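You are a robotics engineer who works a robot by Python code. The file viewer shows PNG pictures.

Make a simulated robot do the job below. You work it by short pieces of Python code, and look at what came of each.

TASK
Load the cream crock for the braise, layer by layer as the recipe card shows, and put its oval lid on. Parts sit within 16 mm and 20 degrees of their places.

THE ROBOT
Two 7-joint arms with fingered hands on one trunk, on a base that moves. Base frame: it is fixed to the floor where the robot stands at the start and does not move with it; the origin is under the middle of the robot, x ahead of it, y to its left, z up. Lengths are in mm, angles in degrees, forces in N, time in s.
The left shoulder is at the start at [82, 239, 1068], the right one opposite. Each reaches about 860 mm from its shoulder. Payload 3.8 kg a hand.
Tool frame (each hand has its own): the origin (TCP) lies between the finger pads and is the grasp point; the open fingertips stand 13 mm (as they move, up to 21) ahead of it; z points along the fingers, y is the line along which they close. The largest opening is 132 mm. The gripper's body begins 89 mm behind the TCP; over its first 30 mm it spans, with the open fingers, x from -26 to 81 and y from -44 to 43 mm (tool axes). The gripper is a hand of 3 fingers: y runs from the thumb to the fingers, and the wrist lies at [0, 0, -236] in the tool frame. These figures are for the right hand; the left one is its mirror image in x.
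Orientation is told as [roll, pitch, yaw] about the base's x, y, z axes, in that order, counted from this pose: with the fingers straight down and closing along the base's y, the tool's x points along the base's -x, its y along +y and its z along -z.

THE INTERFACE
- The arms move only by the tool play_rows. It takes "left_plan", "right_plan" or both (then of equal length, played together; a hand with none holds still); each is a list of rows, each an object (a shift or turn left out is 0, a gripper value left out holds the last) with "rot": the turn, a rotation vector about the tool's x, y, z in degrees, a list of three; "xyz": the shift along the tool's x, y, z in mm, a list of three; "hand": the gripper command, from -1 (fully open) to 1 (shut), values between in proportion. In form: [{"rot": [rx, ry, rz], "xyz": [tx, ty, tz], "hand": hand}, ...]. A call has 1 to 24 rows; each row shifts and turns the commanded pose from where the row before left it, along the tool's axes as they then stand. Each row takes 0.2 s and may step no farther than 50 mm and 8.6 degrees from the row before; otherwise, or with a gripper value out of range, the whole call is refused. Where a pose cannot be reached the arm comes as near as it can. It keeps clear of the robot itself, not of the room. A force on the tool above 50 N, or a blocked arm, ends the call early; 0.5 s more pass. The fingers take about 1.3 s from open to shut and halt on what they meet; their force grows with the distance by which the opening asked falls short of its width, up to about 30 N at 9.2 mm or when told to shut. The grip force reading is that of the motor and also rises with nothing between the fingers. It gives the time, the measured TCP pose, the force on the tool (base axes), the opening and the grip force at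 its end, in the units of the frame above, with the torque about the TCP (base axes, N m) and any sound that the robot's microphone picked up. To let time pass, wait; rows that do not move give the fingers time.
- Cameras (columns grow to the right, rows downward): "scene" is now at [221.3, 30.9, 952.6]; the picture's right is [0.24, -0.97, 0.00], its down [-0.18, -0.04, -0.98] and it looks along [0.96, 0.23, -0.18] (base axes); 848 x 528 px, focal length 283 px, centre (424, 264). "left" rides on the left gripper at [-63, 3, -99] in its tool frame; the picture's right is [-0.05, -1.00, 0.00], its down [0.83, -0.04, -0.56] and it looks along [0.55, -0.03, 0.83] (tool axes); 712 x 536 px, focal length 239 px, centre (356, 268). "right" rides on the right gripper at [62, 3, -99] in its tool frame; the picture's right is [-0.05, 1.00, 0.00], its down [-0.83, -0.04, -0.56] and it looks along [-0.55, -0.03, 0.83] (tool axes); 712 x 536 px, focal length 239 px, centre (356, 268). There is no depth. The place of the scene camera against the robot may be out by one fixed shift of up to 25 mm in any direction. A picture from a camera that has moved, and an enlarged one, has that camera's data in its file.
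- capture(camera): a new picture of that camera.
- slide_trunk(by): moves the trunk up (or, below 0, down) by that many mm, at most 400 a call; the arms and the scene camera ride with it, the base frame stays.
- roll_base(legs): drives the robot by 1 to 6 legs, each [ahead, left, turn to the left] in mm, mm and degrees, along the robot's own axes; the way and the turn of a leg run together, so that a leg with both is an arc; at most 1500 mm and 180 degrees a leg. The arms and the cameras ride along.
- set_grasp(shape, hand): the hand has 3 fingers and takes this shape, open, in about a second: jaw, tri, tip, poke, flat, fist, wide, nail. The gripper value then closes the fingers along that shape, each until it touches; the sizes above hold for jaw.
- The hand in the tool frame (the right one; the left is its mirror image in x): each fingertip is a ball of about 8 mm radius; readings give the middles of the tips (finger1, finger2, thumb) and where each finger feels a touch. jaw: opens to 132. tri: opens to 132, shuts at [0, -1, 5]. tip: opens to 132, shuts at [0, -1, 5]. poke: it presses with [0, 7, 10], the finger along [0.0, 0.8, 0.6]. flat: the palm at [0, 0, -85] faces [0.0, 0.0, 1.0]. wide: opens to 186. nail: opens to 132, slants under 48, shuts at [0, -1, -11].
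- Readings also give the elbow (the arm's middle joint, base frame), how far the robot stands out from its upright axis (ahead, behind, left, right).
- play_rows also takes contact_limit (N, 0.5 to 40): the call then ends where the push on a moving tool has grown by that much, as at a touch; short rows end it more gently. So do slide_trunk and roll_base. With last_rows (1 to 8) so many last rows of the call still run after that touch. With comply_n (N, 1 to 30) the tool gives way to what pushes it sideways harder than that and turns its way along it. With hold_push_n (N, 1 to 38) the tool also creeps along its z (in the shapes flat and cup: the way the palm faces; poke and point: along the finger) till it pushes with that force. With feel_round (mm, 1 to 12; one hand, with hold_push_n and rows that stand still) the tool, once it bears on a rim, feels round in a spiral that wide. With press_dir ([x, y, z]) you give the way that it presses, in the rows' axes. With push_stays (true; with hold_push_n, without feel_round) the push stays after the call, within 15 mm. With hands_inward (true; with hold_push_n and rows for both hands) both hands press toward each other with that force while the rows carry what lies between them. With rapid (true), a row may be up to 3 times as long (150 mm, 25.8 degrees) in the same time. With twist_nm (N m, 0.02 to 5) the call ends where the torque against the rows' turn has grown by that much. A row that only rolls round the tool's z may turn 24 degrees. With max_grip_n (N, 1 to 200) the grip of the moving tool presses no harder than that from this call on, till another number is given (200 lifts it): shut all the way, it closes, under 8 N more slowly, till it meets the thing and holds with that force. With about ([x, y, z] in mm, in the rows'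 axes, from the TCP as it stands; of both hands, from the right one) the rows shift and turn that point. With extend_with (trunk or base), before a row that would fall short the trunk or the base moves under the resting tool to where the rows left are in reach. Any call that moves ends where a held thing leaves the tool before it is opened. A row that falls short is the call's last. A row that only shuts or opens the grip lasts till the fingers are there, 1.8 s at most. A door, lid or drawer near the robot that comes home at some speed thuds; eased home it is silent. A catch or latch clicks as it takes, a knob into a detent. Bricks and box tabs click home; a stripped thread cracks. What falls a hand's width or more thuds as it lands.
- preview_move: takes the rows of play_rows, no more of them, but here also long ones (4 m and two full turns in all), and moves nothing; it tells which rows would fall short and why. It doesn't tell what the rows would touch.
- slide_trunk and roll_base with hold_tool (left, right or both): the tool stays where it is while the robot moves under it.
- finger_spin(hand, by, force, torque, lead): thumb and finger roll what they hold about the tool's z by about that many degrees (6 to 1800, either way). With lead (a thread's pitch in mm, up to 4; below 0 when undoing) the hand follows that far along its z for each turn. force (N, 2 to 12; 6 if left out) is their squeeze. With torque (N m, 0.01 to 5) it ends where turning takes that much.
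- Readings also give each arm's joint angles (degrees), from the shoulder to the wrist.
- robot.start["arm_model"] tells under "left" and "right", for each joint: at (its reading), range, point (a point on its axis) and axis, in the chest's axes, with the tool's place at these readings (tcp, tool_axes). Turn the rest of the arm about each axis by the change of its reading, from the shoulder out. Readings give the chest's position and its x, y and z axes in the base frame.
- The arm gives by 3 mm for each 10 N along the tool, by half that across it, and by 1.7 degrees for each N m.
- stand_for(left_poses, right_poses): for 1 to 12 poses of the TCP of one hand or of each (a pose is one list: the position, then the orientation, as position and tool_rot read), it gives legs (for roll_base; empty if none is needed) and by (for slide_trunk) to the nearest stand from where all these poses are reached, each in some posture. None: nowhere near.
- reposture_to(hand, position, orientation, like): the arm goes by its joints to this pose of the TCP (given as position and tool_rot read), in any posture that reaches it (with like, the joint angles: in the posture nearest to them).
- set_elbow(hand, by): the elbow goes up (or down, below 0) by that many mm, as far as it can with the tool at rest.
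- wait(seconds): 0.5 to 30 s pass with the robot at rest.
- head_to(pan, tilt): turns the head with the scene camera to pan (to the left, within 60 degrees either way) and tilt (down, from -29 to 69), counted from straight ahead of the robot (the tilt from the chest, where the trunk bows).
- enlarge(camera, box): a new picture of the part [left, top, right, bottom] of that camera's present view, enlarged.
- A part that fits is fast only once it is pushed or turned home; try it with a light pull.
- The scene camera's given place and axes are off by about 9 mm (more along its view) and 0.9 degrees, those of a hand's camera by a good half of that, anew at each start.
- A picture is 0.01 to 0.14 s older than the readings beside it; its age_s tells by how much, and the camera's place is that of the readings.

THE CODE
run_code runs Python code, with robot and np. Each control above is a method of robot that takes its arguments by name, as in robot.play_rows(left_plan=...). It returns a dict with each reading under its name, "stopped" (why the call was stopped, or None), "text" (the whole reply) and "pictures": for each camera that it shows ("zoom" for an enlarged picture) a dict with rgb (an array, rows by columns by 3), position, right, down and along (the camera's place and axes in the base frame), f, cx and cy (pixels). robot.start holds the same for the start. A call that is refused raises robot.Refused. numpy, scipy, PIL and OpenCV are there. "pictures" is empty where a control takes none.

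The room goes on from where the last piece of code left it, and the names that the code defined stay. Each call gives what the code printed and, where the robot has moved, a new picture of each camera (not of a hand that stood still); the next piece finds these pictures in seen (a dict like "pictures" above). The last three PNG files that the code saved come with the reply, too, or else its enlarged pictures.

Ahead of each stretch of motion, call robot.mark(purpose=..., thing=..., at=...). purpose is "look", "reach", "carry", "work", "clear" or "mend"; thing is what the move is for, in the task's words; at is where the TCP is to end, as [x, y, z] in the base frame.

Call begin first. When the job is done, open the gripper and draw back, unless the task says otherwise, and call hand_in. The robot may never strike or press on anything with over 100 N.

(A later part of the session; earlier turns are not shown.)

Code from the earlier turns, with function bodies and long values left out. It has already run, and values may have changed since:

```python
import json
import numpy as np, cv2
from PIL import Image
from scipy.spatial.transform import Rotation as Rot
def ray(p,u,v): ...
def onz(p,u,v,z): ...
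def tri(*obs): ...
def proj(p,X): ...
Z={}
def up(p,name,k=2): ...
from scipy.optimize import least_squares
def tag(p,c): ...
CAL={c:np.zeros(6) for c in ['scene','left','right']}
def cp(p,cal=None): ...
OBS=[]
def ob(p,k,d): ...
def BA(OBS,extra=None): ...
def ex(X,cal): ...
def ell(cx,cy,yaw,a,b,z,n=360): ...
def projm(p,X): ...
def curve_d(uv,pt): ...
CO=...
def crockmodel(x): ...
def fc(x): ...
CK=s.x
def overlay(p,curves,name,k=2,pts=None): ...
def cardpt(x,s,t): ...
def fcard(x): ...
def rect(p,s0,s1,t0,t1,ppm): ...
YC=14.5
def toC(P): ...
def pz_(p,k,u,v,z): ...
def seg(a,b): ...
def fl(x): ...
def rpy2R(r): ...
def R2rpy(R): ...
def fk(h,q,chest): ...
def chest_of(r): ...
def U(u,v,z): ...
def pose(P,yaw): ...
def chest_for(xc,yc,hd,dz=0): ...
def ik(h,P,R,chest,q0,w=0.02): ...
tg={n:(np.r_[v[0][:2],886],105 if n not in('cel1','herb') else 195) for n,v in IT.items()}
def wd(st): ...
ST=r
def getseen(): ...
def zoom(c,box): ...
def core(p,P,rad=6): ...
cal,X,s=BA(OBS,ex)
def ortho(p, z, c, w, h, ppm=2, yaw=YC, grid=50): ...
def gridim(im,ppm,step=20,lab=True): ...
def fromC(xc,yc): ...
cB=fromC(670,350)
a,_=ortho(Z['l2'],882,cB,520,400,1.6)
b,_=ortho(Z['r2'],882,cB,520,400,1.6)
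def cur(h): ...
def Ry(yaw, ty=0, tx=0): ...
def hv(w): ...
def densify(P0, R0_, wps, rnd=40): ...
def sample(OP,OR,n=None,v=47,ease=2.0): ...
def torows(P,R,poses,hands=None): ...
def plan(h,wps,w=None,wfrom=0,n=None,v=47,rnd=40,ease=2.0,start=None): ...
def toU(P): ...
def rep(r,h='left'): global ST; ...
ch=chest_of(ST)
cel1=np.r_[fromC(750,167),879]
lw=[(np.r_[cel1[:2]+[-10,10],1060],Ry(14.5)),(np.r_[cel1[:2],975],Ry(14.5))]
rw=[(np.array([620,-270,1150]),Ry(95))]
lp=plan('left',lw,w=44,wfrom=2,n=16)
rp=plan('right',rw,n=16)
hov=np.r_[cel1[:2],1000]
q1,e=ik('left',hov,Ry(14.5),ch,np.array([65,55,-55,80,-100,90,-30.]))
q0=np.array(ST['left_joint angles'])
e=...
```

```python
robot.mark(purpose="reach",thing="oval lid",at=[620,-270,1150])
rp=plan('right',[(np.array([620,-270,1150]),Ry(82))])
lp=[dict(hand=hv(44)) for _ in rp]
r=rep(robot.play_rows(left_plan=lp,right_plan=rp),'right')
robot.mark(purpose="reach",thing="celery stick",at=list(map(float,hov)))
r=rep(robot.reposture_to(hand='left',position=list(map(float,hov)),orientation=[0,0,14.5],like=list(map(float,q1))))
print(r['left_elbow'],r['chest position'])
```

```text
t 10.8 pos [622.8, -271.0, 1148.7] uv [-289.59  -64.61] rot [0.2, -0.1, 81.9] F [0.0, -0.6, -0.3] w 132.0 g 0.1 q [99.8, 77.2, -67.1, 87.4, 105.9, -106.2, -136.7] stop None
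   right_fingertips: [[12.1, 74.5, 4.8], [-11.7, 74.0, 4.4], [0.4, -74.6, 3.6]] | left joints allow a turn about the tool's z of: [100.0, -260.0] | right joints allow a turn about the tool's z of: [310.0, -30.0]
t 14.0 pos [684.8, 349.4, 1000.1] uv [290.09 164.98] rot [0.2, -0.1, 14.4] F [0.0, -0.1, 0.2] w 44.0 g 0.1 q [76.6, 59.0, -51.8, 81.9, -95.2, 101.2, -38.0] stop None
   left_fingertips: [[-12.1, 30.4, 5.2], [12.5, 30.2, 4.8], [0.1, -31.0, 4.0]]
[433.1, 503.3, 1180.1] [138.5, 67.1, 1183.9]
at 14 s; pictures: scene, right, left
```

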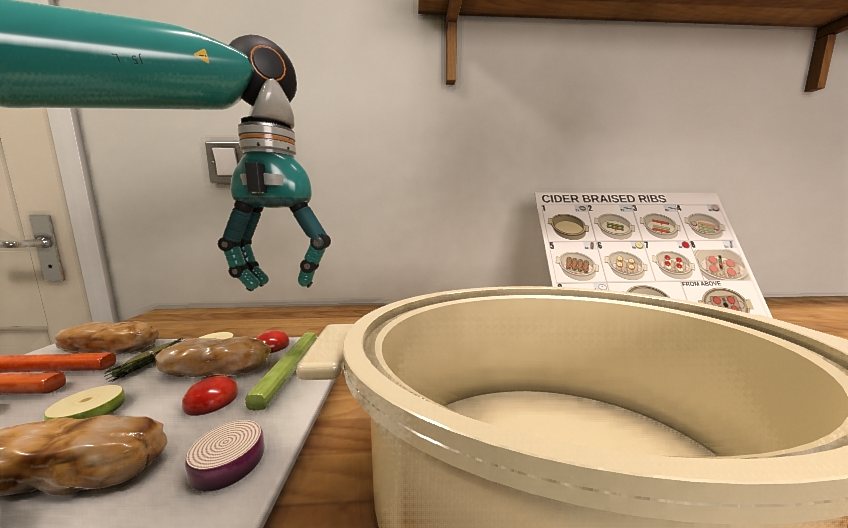

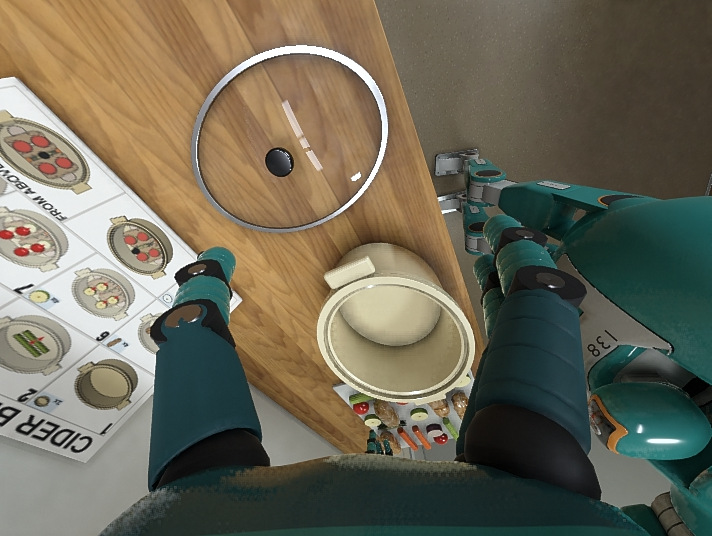

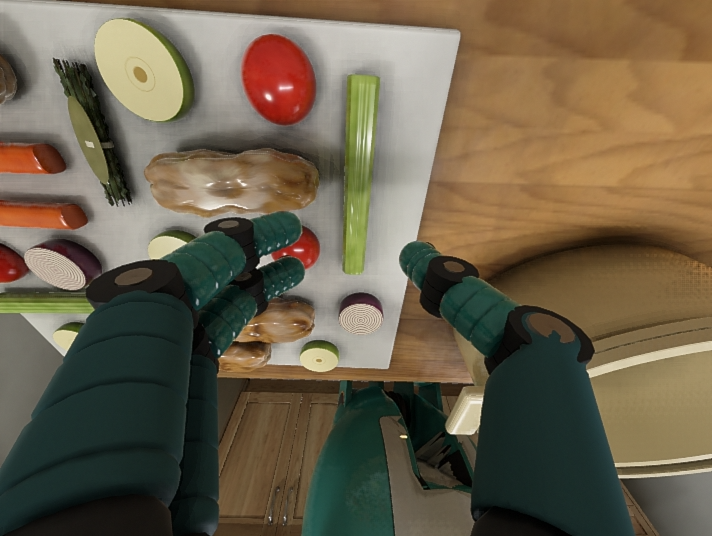

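```python
P3=getseen()
Z['hand3']=zoom('scene',[150,110,430,300]);Z['l3']=zoom('left',[0,0,520,392]);Z['r3']=zoom('right',[170,30,490,430])
def handplane(p,h,x0=0,ppm=4,yr=(-110,110),zr=(-150,30)):
    P,R=cur(h);ys=np.arange(yr[1],yr[0],-1/ppm);zs=np.arange(zr[0],zr[1],1/ppm);yy,zz=np.meshgrid(ys,zs)
    Pw=P+np.c_[np.full(yy.size,x0),yy.ravel(),zz.ravel()]@R.T
    uv=projm(cp(p),Pw).astype(np.float32).reshape(len(zs),len(ys),2);im=cv2.remap(p['rgb'],uv[...,0]-.5,uv[...,1]-.5,cv2.INTER_CUBIC);o=im.copy()
    for y in range(-100,101,10):
        j=int((yr[1]-y)*ppm);cv2.line(o,(j,0),(j,im.shape[0]),(255,0,0) if y%50==0 else (255,255,0),1);cv2.putText(im,str(y),(j,12),0,.35,(0,0,255),1)
    for z in range(-140,30,10):
        i=int((z-zr[0])*ppm);cv2.line(o,(0,i),(im.shape[1],i),(255,0,0) if z%50==0 else (255,255,0),1);cv2.putText(im,str(z),(0,i),0,.35,(0,0,255),1)
    return cv2.addWeighted(im,.75,o,.25,0)
Image.fromarray(handplane(Z['hand3'],'left')).save('a.png');up(Z['l3'],'b.png')
```

```text
at 14 s; pictures: a.png, b.png
```

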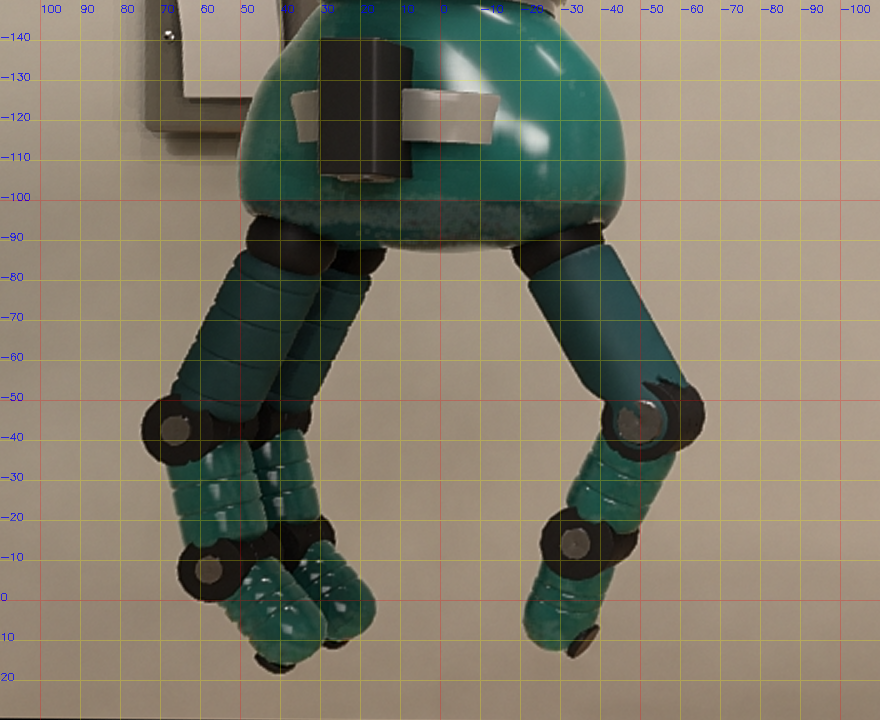

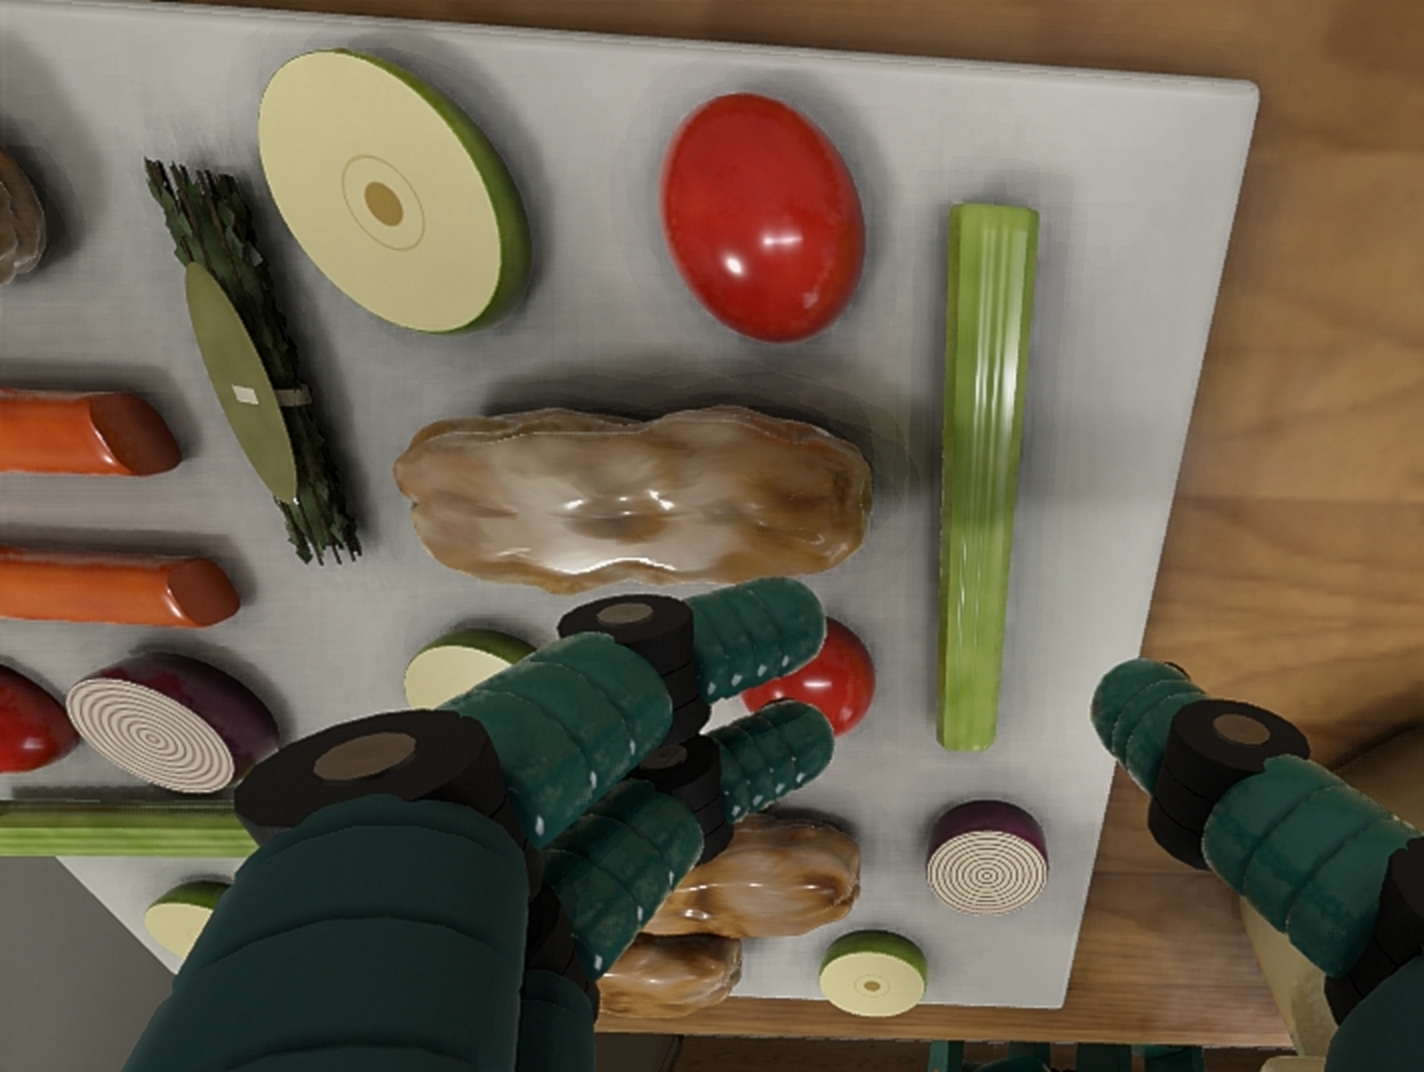

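```python
ob(Z['l3'],2,dict(apD=(384,204),herbK=(245,394),onB=(153,738),onA=(987,876),apA=(872,986),bFR=(1257,83),bNR=(1063,1008)))
OBS=[o for o in OBS if o[0]!='apD']
P,R=cur('left');FT=[(Z['l3'],P+R@np.array(t),u/2,v/2) for t,(u,v) in zip(ST['left_fingertips'],[(783,621),(796,738),(1133,704)])]
CAL={c:np.r_[CAL[c][:6],0] for c in CAL}
def cp(p,cal=None):
    cal=(cal or CAL)[p['cam']]
    A=np.array([p['right'],p['down'],p['along']],float).T
    U_,_,Vt=np.linalg.svd(A);A=U_@Vt
    A2=A@Rot.from_rotvec(np.radians(cal[3:6])).as_matrix()
    q=dict(p);q['position']=np.array(p['position'])+A@cal[:3];q['right'],q['down'],q['along']=A2.T;q['f']=p['f']*(1+cal[6]/100)
    return q
def BA(OBS,extra=None,fs=1.0):
    names=sorted({o[0] for o in OBS})
    X0=[tri(*[(cp(p),u,v) for n,p,u,v in OBS if n==m])[0] for m in names]
    cams=['scene','left','right']
    sig={'scene':[12,12,14,.6,.6,.6,fs],'left':[2.5,2.5,5,.35,.35,.35,fs],'right':[2.5,2.5,5,.35,.35,.35,fs]}
    def f(x):
        cal={c:x[7*i:7*i+7] for i,c in enumerate(cams)};X=x[21:].reshape(-1,3);r=[];cache={}
        for p,Xi,u,v,sg in [(p,X[names.index(n)],u,v,.8 if n[0] in 'aoh' else 1.3) for n,p,u,v in OBS]+[(*t,1.0) for t in FT]:
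            if id(p) not in cache: cache[id(p)]=cp(p,cal)
            q=cache[id(p)];dist=(Xi-q['position'])@q['along']
            r+=list((proj(q,Xi)-[u,v])*dist/p['f']/sg)
        for c in cams: r+=list(cal[c]/sig[c])
        if extra: r+=extra(dict(zip(names,X)),cal)
        return np.array(r)
    s=least_squares(f,np.r_[np.concatenate([CAL[c] for c in cams]),np.ravel(X0)],loss='soft_l1',f_scale=2)
    return {c:s.x[7*i:7*i+7] for i,c in enumerate(cams)},dict(zip(names,s.x[21:].reshape(-1,3))),s
for fs in(0.01,1.0):
    cal,X,s=BA(OBS,ex,fs);print(fs,s.cost,cal,{k:v.round(1) for k,v in X.items()})
    print([ (proj(cp(p,cal),Xi)-[u,v]).round(1) for p,Xi,u,v in FT])
```

```text
0.01 25.277284820306605 {'scene': array([ 6.32, 10.42, -8.22,  0.29,  0.22,  0.32, -0.  ]), 'left': array([ 3.79,  1.54,  4.88, -0.31, -0.04, -0.57,  0.  ]), 'right': array([-0.99,  4.48, -9.81, -0.01,  0.59, -0.15,  0.  ])} {'apA': array([445.6, 326.1, 890.6]), 'apB': array([562.5, 500.7, 890.5]), 'apC': array([379.4, 640.6, 890.2]), 'bFR': array([801.8, 313.8, 874.3]), 'bNL': array([312.3, 688.2, 874.2]), 'bNR': array([437.3, 216.3, 874.3]), 'cNL': array([249.8, 677.3, 866.8]), 'herbK': array([656.4, 553.4, 892.2]), 'onA': array([544.9, 297.9, 896.5]), 'onB': array([516.3, 615.8, 896.4])}
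[array([-0.4, -1.2]), array([0.4, 2.1]), array([2.6, 0.3])]
1.0 24.47340593330138 {'scene': array([ 6.47, 11.29, -8.03,  0.29,  0.21,  0.33, -0.08]), 'left': array([ 3.65,  1.68,  4.09, -0.24,  0.  , -0.58,  0.61]), 'right': array([-1.13,  4.03, -9.64, -0.02,  0.59, -0.18,  0.09])} {'apA': array([445.5, 326. , 889.8]), 'apB': array([562.3, 500.6, 889.7]), 'apC': array([379.1, 640.4, 889.4]), 'bFR': array([802. , 313.8, 873.4]), 'bNL': array([312. , 687.6, 873.3]), 'bNR': array([437.3, 216.2, 873.4]), 'cNL': array([249.5, 676.5, 865.9]), 'herbK': array([656.2, 553.3, 891.6]), 'onA': array([544.8, 297.8, 895.7]), 'onB': array([516. , 615.6, 895.6])}
[array([-0.2, -1.1]), array([0.5, 2.2]), array([2.6, 0.4])]
at 14 s; pictures: none, as the robot has not moved
```

```python
CAL.update(cal)
Z['tips']=zoom('left',[240,180,460,345])
def circ(p,C,r):
    q=cp(p);d=C-q['position'];d/=np.linalg.norm(d);a=np.cross(d,[1,0,0]);a/=np.linalg.norm(a);b=np.cross(d,a);t=np.linspace(0,2*np.pi,40)
    return C+r*(np.outer(np.cos(t),a)+np.outer(np.sin(t),b))
overlay(Z['tips'],[circ(Z['tips'],t[1],8) for t in FT],'a.png',1)
a,_=ortho(Z['l3'],886,fromC(750,250),300,240,3);Image.fromarray(gridim(a,3,20)).save('b.png')
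```

```text
at 14 s; pictures: a.png, b.png
```

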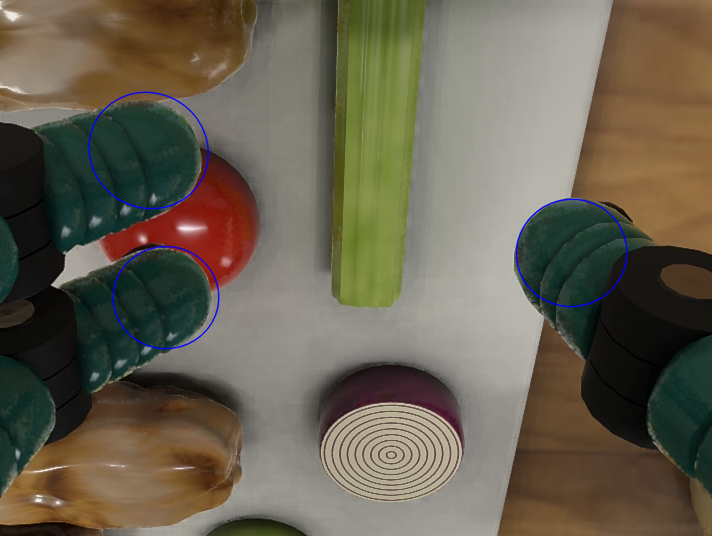

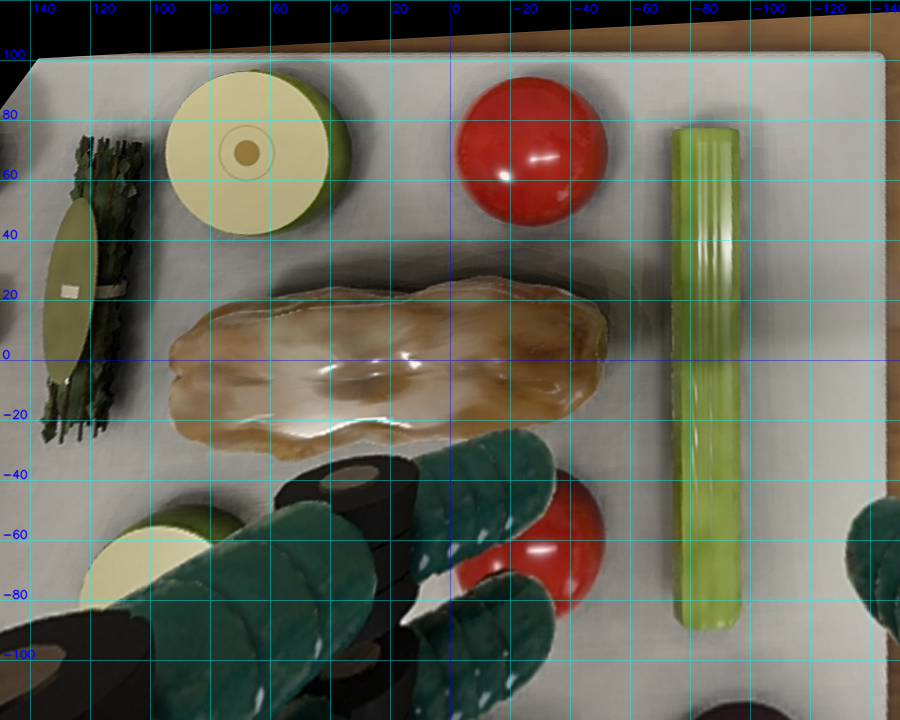

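```python
def go(h,wps,w=None,wfrom=0,n=None,v=47,rnd=40,ease=2.0,tail=(),check=True,**kw):
    rows=plan(h,wps,w,wfrom,n,v,rnd,ease)+list(tail)
    assert len(rows)<=24,len(rows)
    if check:
        t=robot.preview_move(**{h+'_plan':rows})['text']
        if 'short' in t: print(t);raise Exception('would fall short')
    return rep(robot.play_rows(**{h+'_plan':rows},**kw),h)
g=np.r_[fromC(710,164.5),906]
robot.mark(purpose="reach",thing="celery stick",at=[float(g[0]),float(g[1]),886.])
r=go('left',[(g+[0,0,30],Ry(14.6)),(g,Ry(14.6))],w=28,v=30,rnd=15)
```

```text
t 15.7 pos [645.9, 336.9, 906.6] uv [288.72 124.15] rot [-0.1, 0.1, 14.8] F [0.3, 1.0, 0.3] w 27.7 g 0.0 q [65.7, 59.9, -53.9, 92.6, -99.5, 92.0, -31.4] stop None
   left_fingertips: [[-11.9, 22.3, 5.3], [12.8, 22.3, 4.6], [-0.2, -22.6, 4.1]] | left joints allow a turn about the tool's z of: [140.0, -210.0]
at 16 s; pictures: scene, left
```

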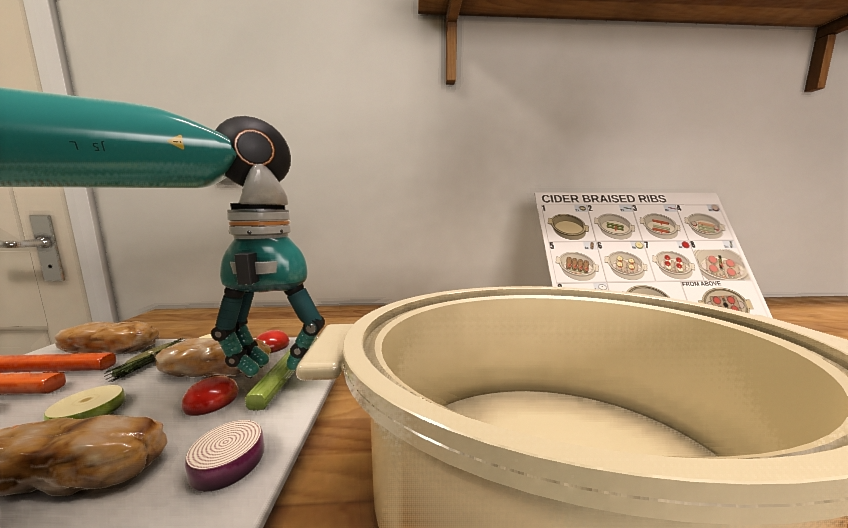

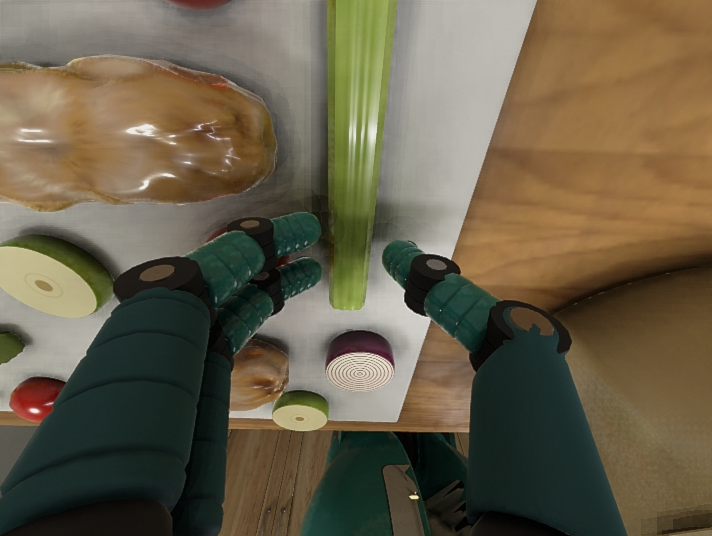

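```python
P4=getseen()
rows=[dict(xyz=[0,0,5])]*2+[dict(xyz=[0,0,2.5])]*7
r=rep(robot.play_rows(left_plan=rows,contact_limit=2.0))
```

```text
t 17.7 pos [645.5, 336.2, 886.7] uv [288.16 123.57] rot [-0.1, 0.1, 14.8] F [0.5, 1.0, 0.8] w 27.6 g 0.1 q [64.1, 59.3, -54.8, 92.1, -100.9, 90.1, -31.7] stop stopped in row 8 (left hand): the force on the tool changed by as much as was asked; the commanded pose now lies on the row's line, as far along as the tool got
   left_fingertips: [[-11.9, 22.3, 5.3], [12.8, 22.3, 4.6], [-0.2, -22.6, 4.1]] | left joints allow a turn about the tool's z of: [140.0, -210.0] | stopped in row 8 (left hand): the force on the tool changed by as much as was asked; the commanded pose now lies on the row's line, as far along as the tool got
at 18 s; pictures: scene, left
```

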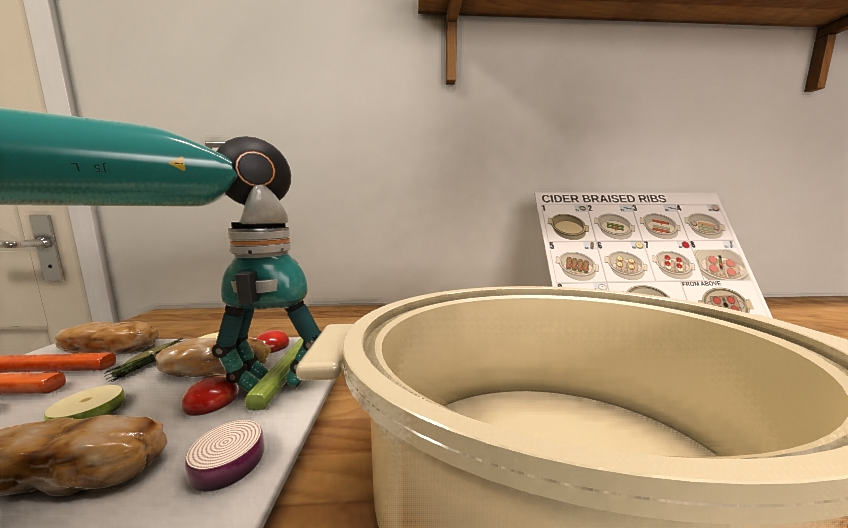

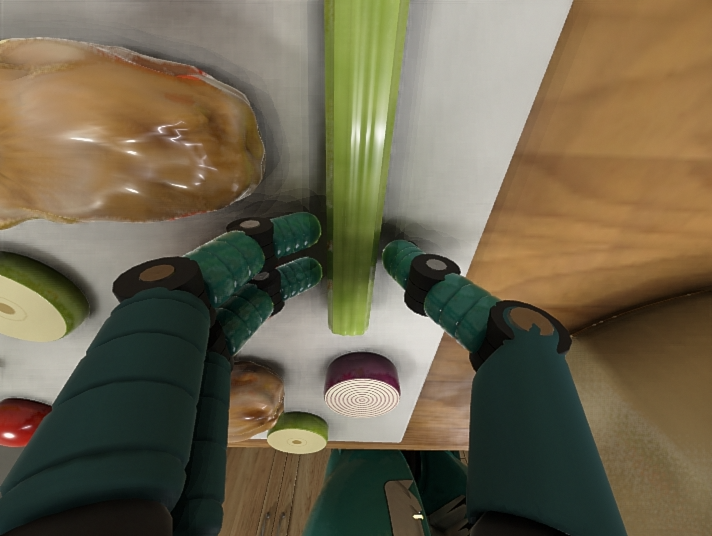

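```python
ZB=873.4
r=rep(robot.play_rows(left_plan=[dict(xyz=[0,0,-1]),dict(hand=1.0)],max_grip_n=8))
CO+= [('rim',Z['r2c'],2,[(364,490),(420,325),(600,172),(860,112),(1100,157),(1307,440),(1220,640),(1050,770),(820,820),(640,795)]),
 ('open',Z['r2c'],2,[(450,500),(520,325),(700,212),(870,183),(1100,238),(1232,460),(1140,648),(1000,735),(820,768),(650,743)]),
 ('floor',Z['r2c'],2,[(591,410),(640,280),(700,216),(660,553),(870,633),(1050,590),(1170,485),(1209,370)])]
s=least_squares(fc,CK,loss='soft_l1');CK=s.x;print(CK,s.fun.std())
overlay(Z['r3'],list(crockmodel(CK).values()),'a.png',1)
overlay(Z['s2c'],list(crockmodel(CK).values()),'b.png',1)
overlay(Z['l2c'],list(crockmodel(CK).values()),'c.png',1)
```

```text
t 18.8 pos [645.2, 337.3, 887.1] uv [289.3  123.58] rot [-0.1, 0.1, 14.8] F [-0.7, 0.6, -0.6] w 17.4 g 8.3 q [64.1, 59.4, -54.7, 92.2, -100.8, 90.2, -31.7] stop None
   left_fingertips: [[-12.0, 16.1, 5.0], [12.9, 17.3, 5.5], [-0.1, -18.2, 5.2]] | left_touch: [[-11.0, 10.7, 4.9], [12.0, 10.3, 5.6], [0.3, -10.2, 4.3]] | left joints allow a turn about the tool's z of: [140.0, -210.0]
[605.47  24.29  16.63 170.49 125.85 996.59 145.62 107.12 987.14 144.89
 107.08 873.86 154.64 111.7  867.36] 1.536682898806491
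at 19 s; pictures: scene, left, a.png, b.png, c.png
```

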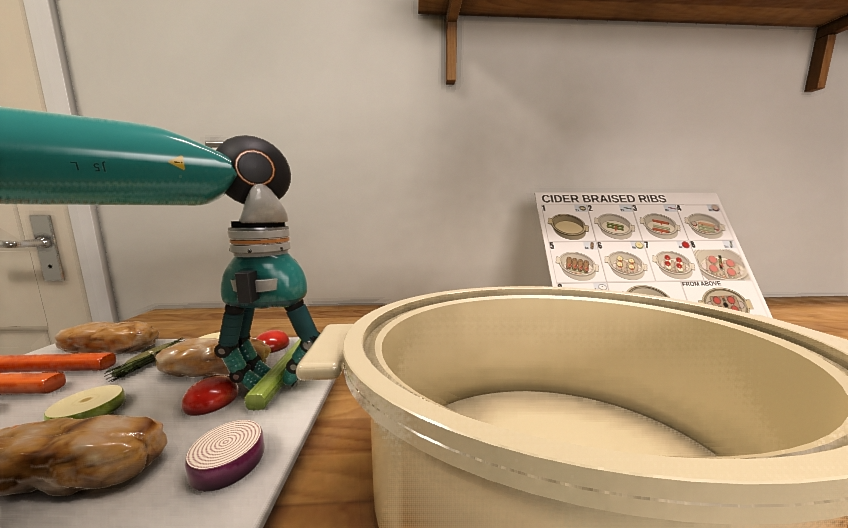

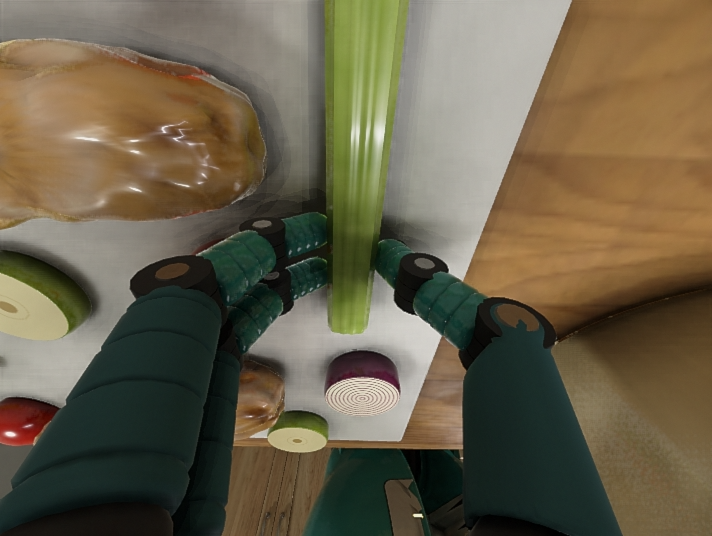

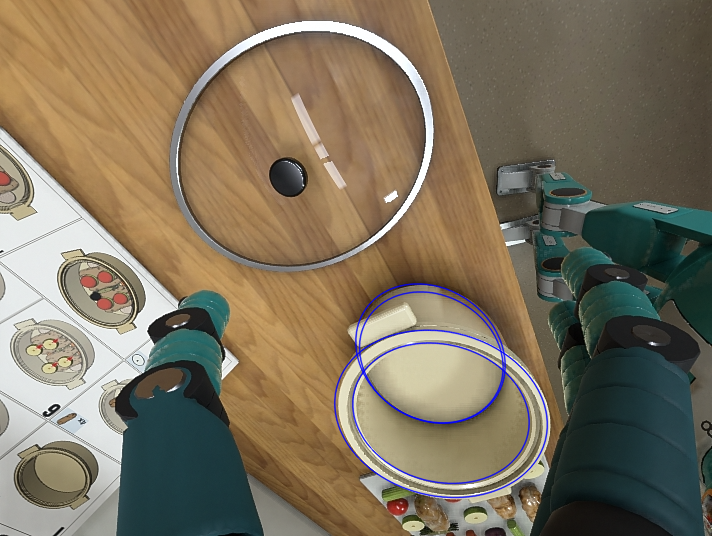

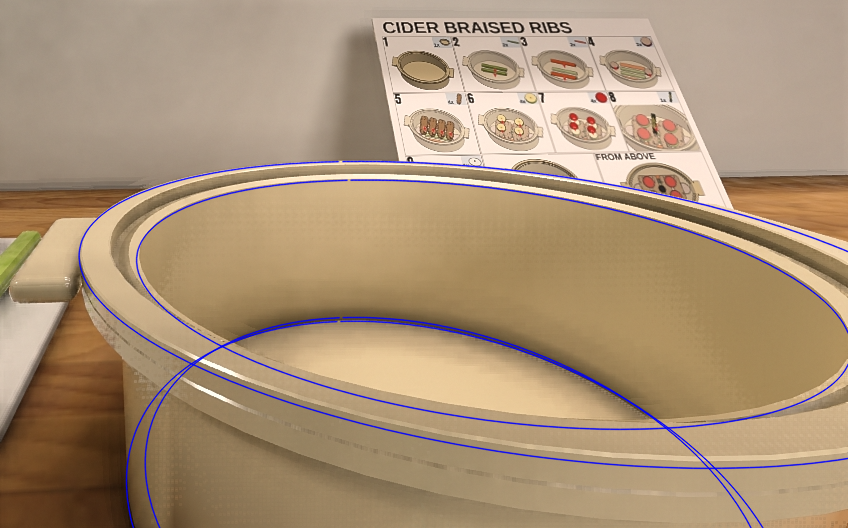

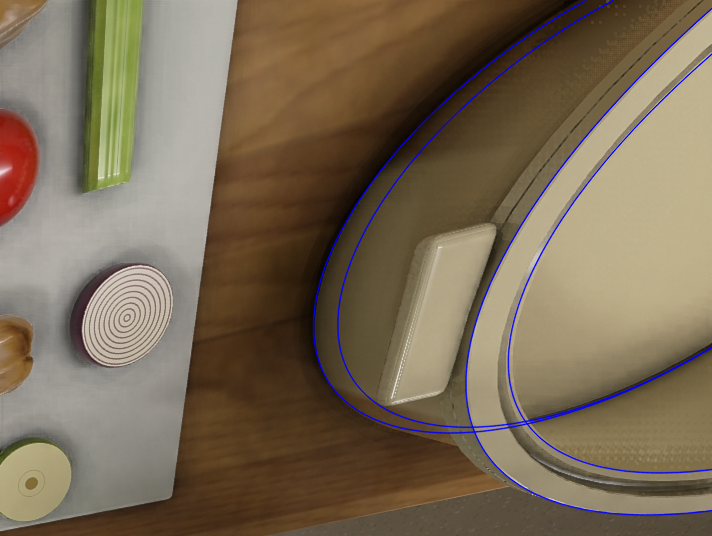

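```python
Z['hand4']=zoom('scene',[180,230,400,410])
a=handplane(Z['hand4'],'left',0,4,(-80,80),(-110,25));b=handplane(Z['hand4'],'left',22,4,(-80,80),(-110,25))
Image.fromarray(np.clip(np.hstack([a,b]).astype(float)*1.3,0,255).astype(np.uint8)).save('a.png')
```

```text
at 19 s; pictures: a.png
```

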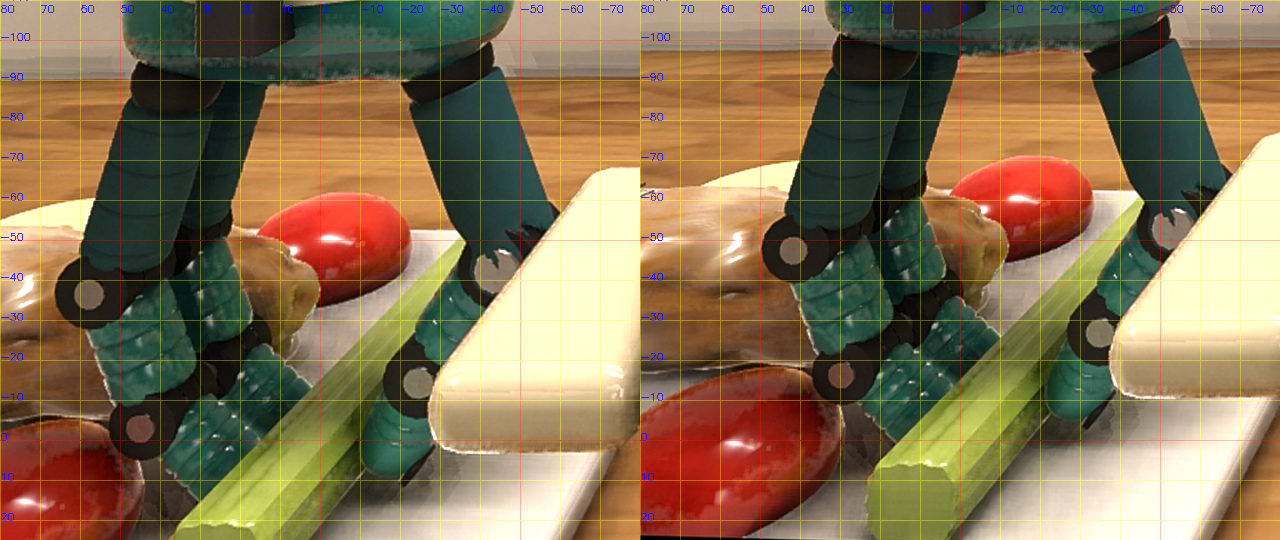

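```python
YK=CK[2];P,R=cur('left')
T=U(-36.5,19.5,905)
robot.mark(purpose="carry",thing="celery stick",at=[float(T[0]),float(T[1]),888.])
r=go('left',[(P+[0,0,70],Ry(14.8)),(U(255,95,1040),Ry(38)),(U(-30,19.5,1040),Ry(YK+90)),(T,Ry(YK+90))],v=45)
```

```text
t 22.8 pos [636.3, -5.9, 906.5] uv [-37.75  20.91] rot [-0.1, 0.4, 106.4] F [0.9, 0.0, -0.4] w 16.4 g 7.9 q [89.6, 15.2, -71.2, 67.0, -98.2, 88.2, 85.4] stop None
   left_fingertips: [[-12.0, 16.1, 5.0], [12.1, 15.3, 5.5], [-0.1, -18.2, 5.2]] | left_touch: [[-12.0, 11.1, 6.0], [12.9, 10.5, 5.0], [0.6, -11.7, 4.6]] | left joints allow a turn about the tool's z of: [250.0, -90.0]
at 23 s; pictures: scene, left
```

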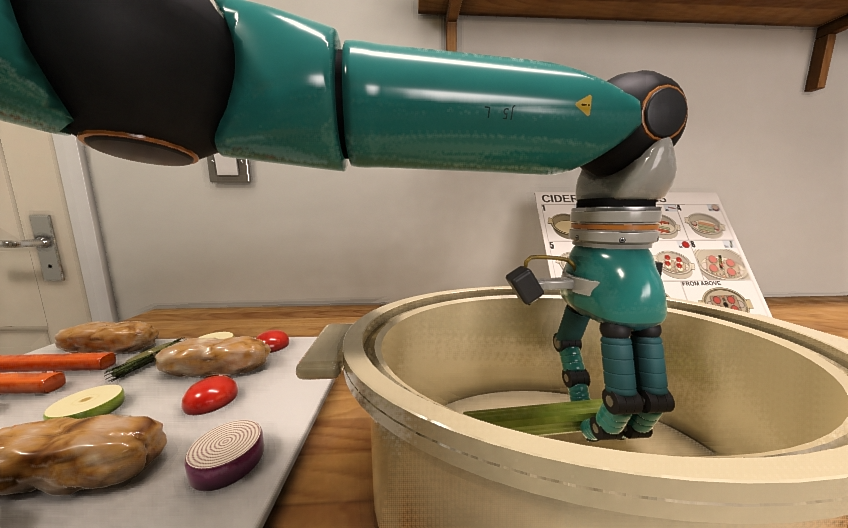

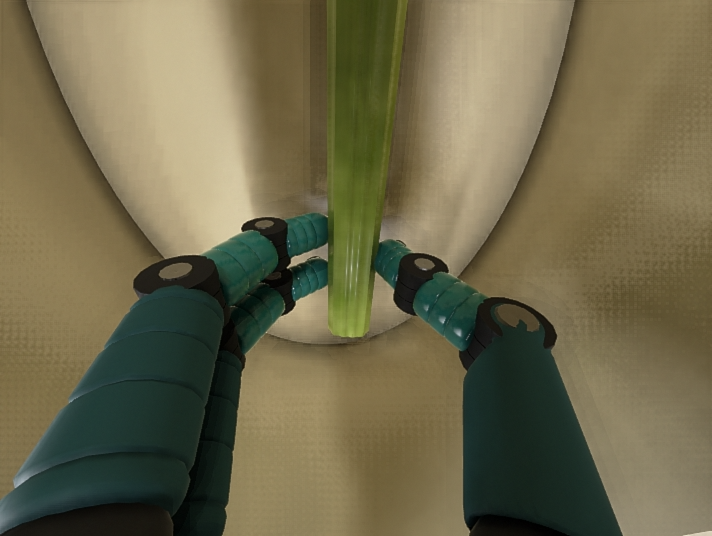

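```python
P5=getseen()
overlay(P5['left'],[crockmodel(CK)['floor']],'a.png',1)
P,R=cur('left');Rt=Ry(YK+90)
ps=[(U(-36.5,19.5,z),Rt) for z in[901,896,892,889.5,887,884.5,882]]
r=rep(robot.play_rows(left_plan=torows(P,R,ps),contact_limit=2.0))
```

```text
t 25.0 pos [634.0, -4.9, 883.8] uv [-36.14  18.99] rot [-0.1, -0.1, 106.4] F [0.6, -1.5, 0.6] w 16.3 g 8.0 q [88.0, 14.4, -72.6, 66.3, -99.4, 86.7, 85.2] stop stopped in row 7 (left hand): the force on the tool changed by as much as was asked; the commanded pose now lies on the row's line, as far along as the tool got
   left_fingertips: [[-12.0, 16.1, 5.6], [12.1, 15.3, 5.5], [-0.1, -18.2, 5.2]] | left_touch: [[-11.3, 10.0, 6.1], [12.0, 10.0, 6.9], [-0.4, -12.3, 3.6]] | left joints allow a turn about the tool's z of: [250.0, -90.0] | stopped in row 7 (left hand): the force on the tool changed by as much as was asked; the commanded pose now lies on the row's line, as far along as the tool got
at 25 s; pictures: scene, left, a.png
```

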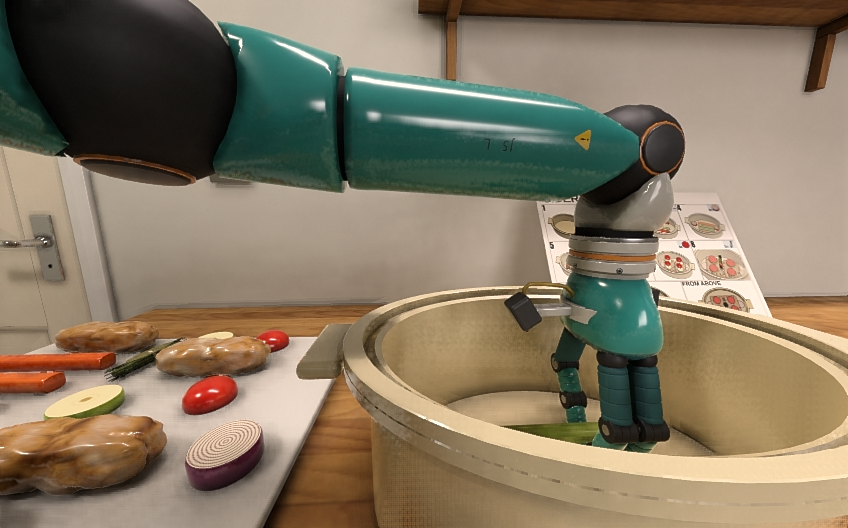

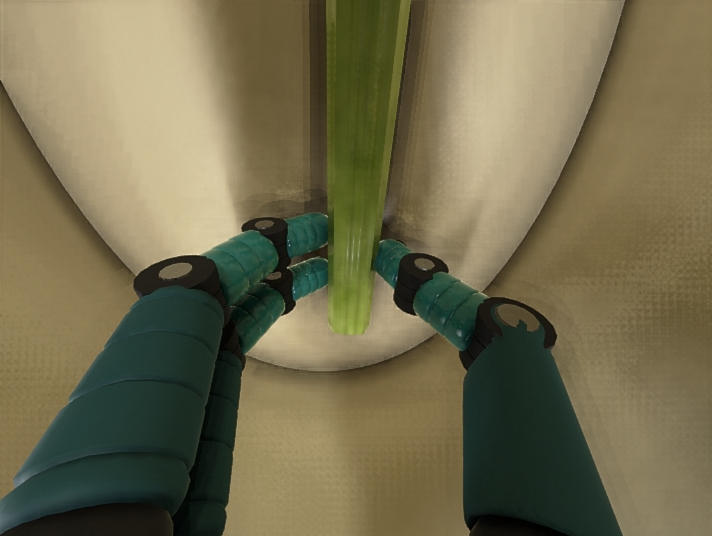

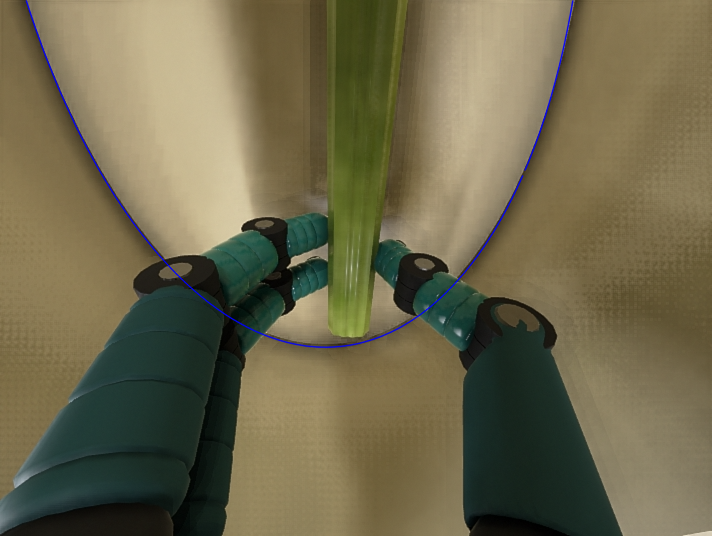

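```python
ZF=870.5
def cap(c): return tag(robot.capture(camera=c)['pictures'][c],c)
def fl(P): return [round(float(x),1) for x in P]
def release(w,top,R=None,pre=(),thing='',h='left'):
    P,R0_=cur(h);R=R0_ if R is None else R
    robot.mark(purpose="clear",thing=thing,at=fl(top))
    rows=[dict(hand=hv(w))]+plan(h,list(pre)+[(top,R)],v=45,rnd=15)
    return rep(robot.play_rows(**{h+'_plan':rows}),h)
def crockview(p,z,ppm=2.5,w=320,h=240,extra=()):
    a,_=ortho(p,z,CK[:2],w,h,ppm,yaw=YK);return gridim(a,ppm,20)
P,R=cur('left')
r=release(28,U(-20,19,1030),pre=[(P+[0,0,50],R)],thing='celery stick')
pc=cap('left');Image.fromarray(crockview(pc,ZF+14)).save('a.png')
g=np.r_[fromC(597,503),950]
robot.mark(purpose="reach",thing="celery stick",at=fl(g))
r=go('left',[(U(260,0,1045),Ry(107)),(g+[0,-15,45],Ry(108)),(g,Ry(108))])
def boardview(p,z,c,ppm=3,w=260,h=200):
    a,_=ortho(p,z,fromC(*c),w,h,ppm);return gridim(a,ppm,20)
pb=cap('left');Image.fromarray(boardview(pb,ZB+14,(600,480))).save('b.png')
```

```text
t 27.2 pos [628.0, 14.1, 1029.0] uv [-16.21  18.68] rot [0.3, 0.1, 106.9] F [0.6, 0.0, -0.1] w 25.9 g 0.0 q [98.8, 21.9, -64.8, 72.4, -89.7, 98.8, 87.8] stop None
   left_fingertips: [[-11.7, 22.3, 6.5], [11.4, 22.6, 6.1], [-0.1, -23.0, 3.4]] | left joints allow a turn about the tool's z of: [260.0, -80.0]
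t 31.0 pos [455.3, 632.9, 955.7] uv [626.13  30.24] rot [0.0, -0.5, 107.8] F [-0.6, -0.3, 0.2] w 25.9 g 0.0 q [51.8, 116.1, -67.5, 103.7, -70.7, 66.0, 18.6] stop None
   left_fingertips: [[-11.7, 22.3, 6.5], [11.7, 21.8, 5.7], [-0.1, -23.0, 3.4]] | left joints allow a turn about the tool's z of: [190.0, -150.0]
at 31 s; pictures: scene, left, a.png, b.png
```

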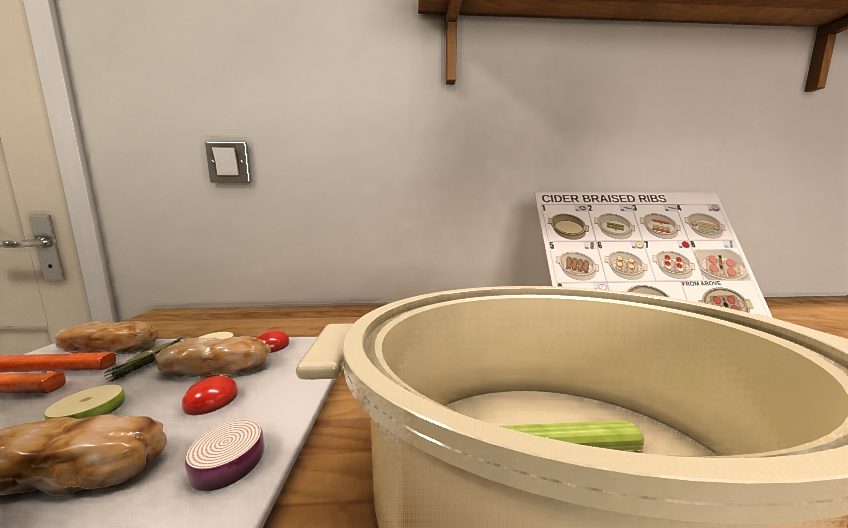

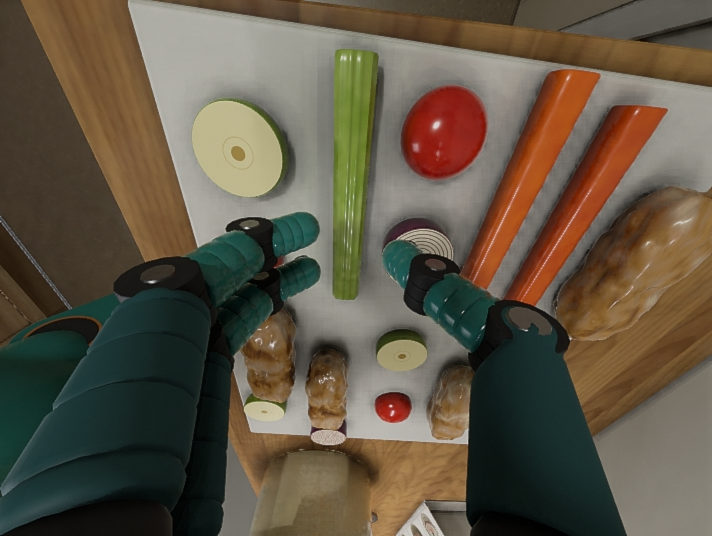

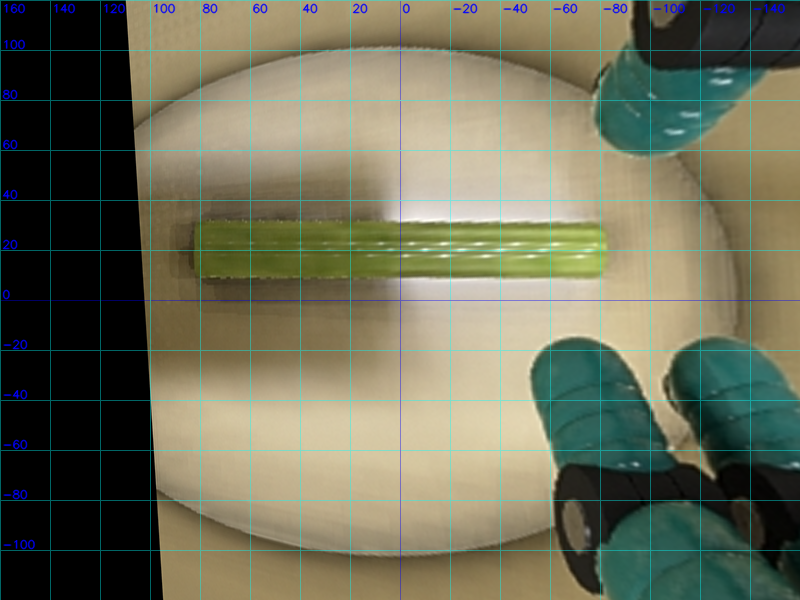

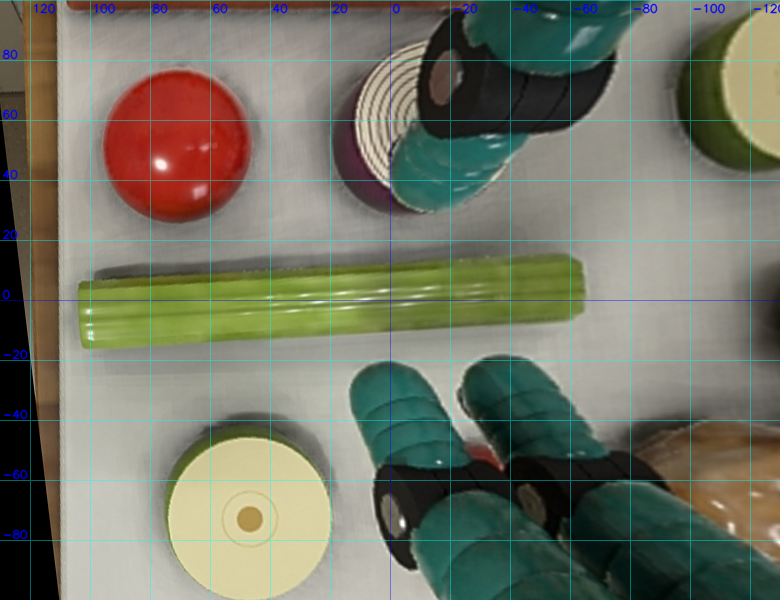

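```python
import re
def ptips(h,rows):
    t=robot.preview_move(**{h+'_plan':rows})['text']
    m=re.search(h+r' fingertips at the last pose[^:]*: (\[\[.*?\]\])',t);return np.array(json.loads(m.group(1)))
def cmd(h):
    t0=ptips(h,[dict(xyz=[0,0,0])]).mean(0)
    z=(t0-ptips(h,[dict(xyz=[0,0,-1500])]).mean(0));x=(ptips(h,[dict(xyz=[1500,0,0])]).mean(0)-t0)
    z/=np.linalg.norm(z);x-=z*(x@z);x/=np.linalg.norm(x);R=np.c_[x,np.cross(z,x),z]
    return t0-R@np.mean(ST[h+'_fingertips'],0),R
import time; t_=time.time(); P,R=cmd('left'); print(P, R2rpy(R), ST['left_position'], ST['left_tool_rot'], time.time()-t_)
```

```text
[454.37 633.41 955.89] [ -0.21  -0.41 107.82] [455.3, 632.9, 955.7] [0.0, -0.5, 107.8] 1.783139944076538
at 31 s; pictures: scene
```

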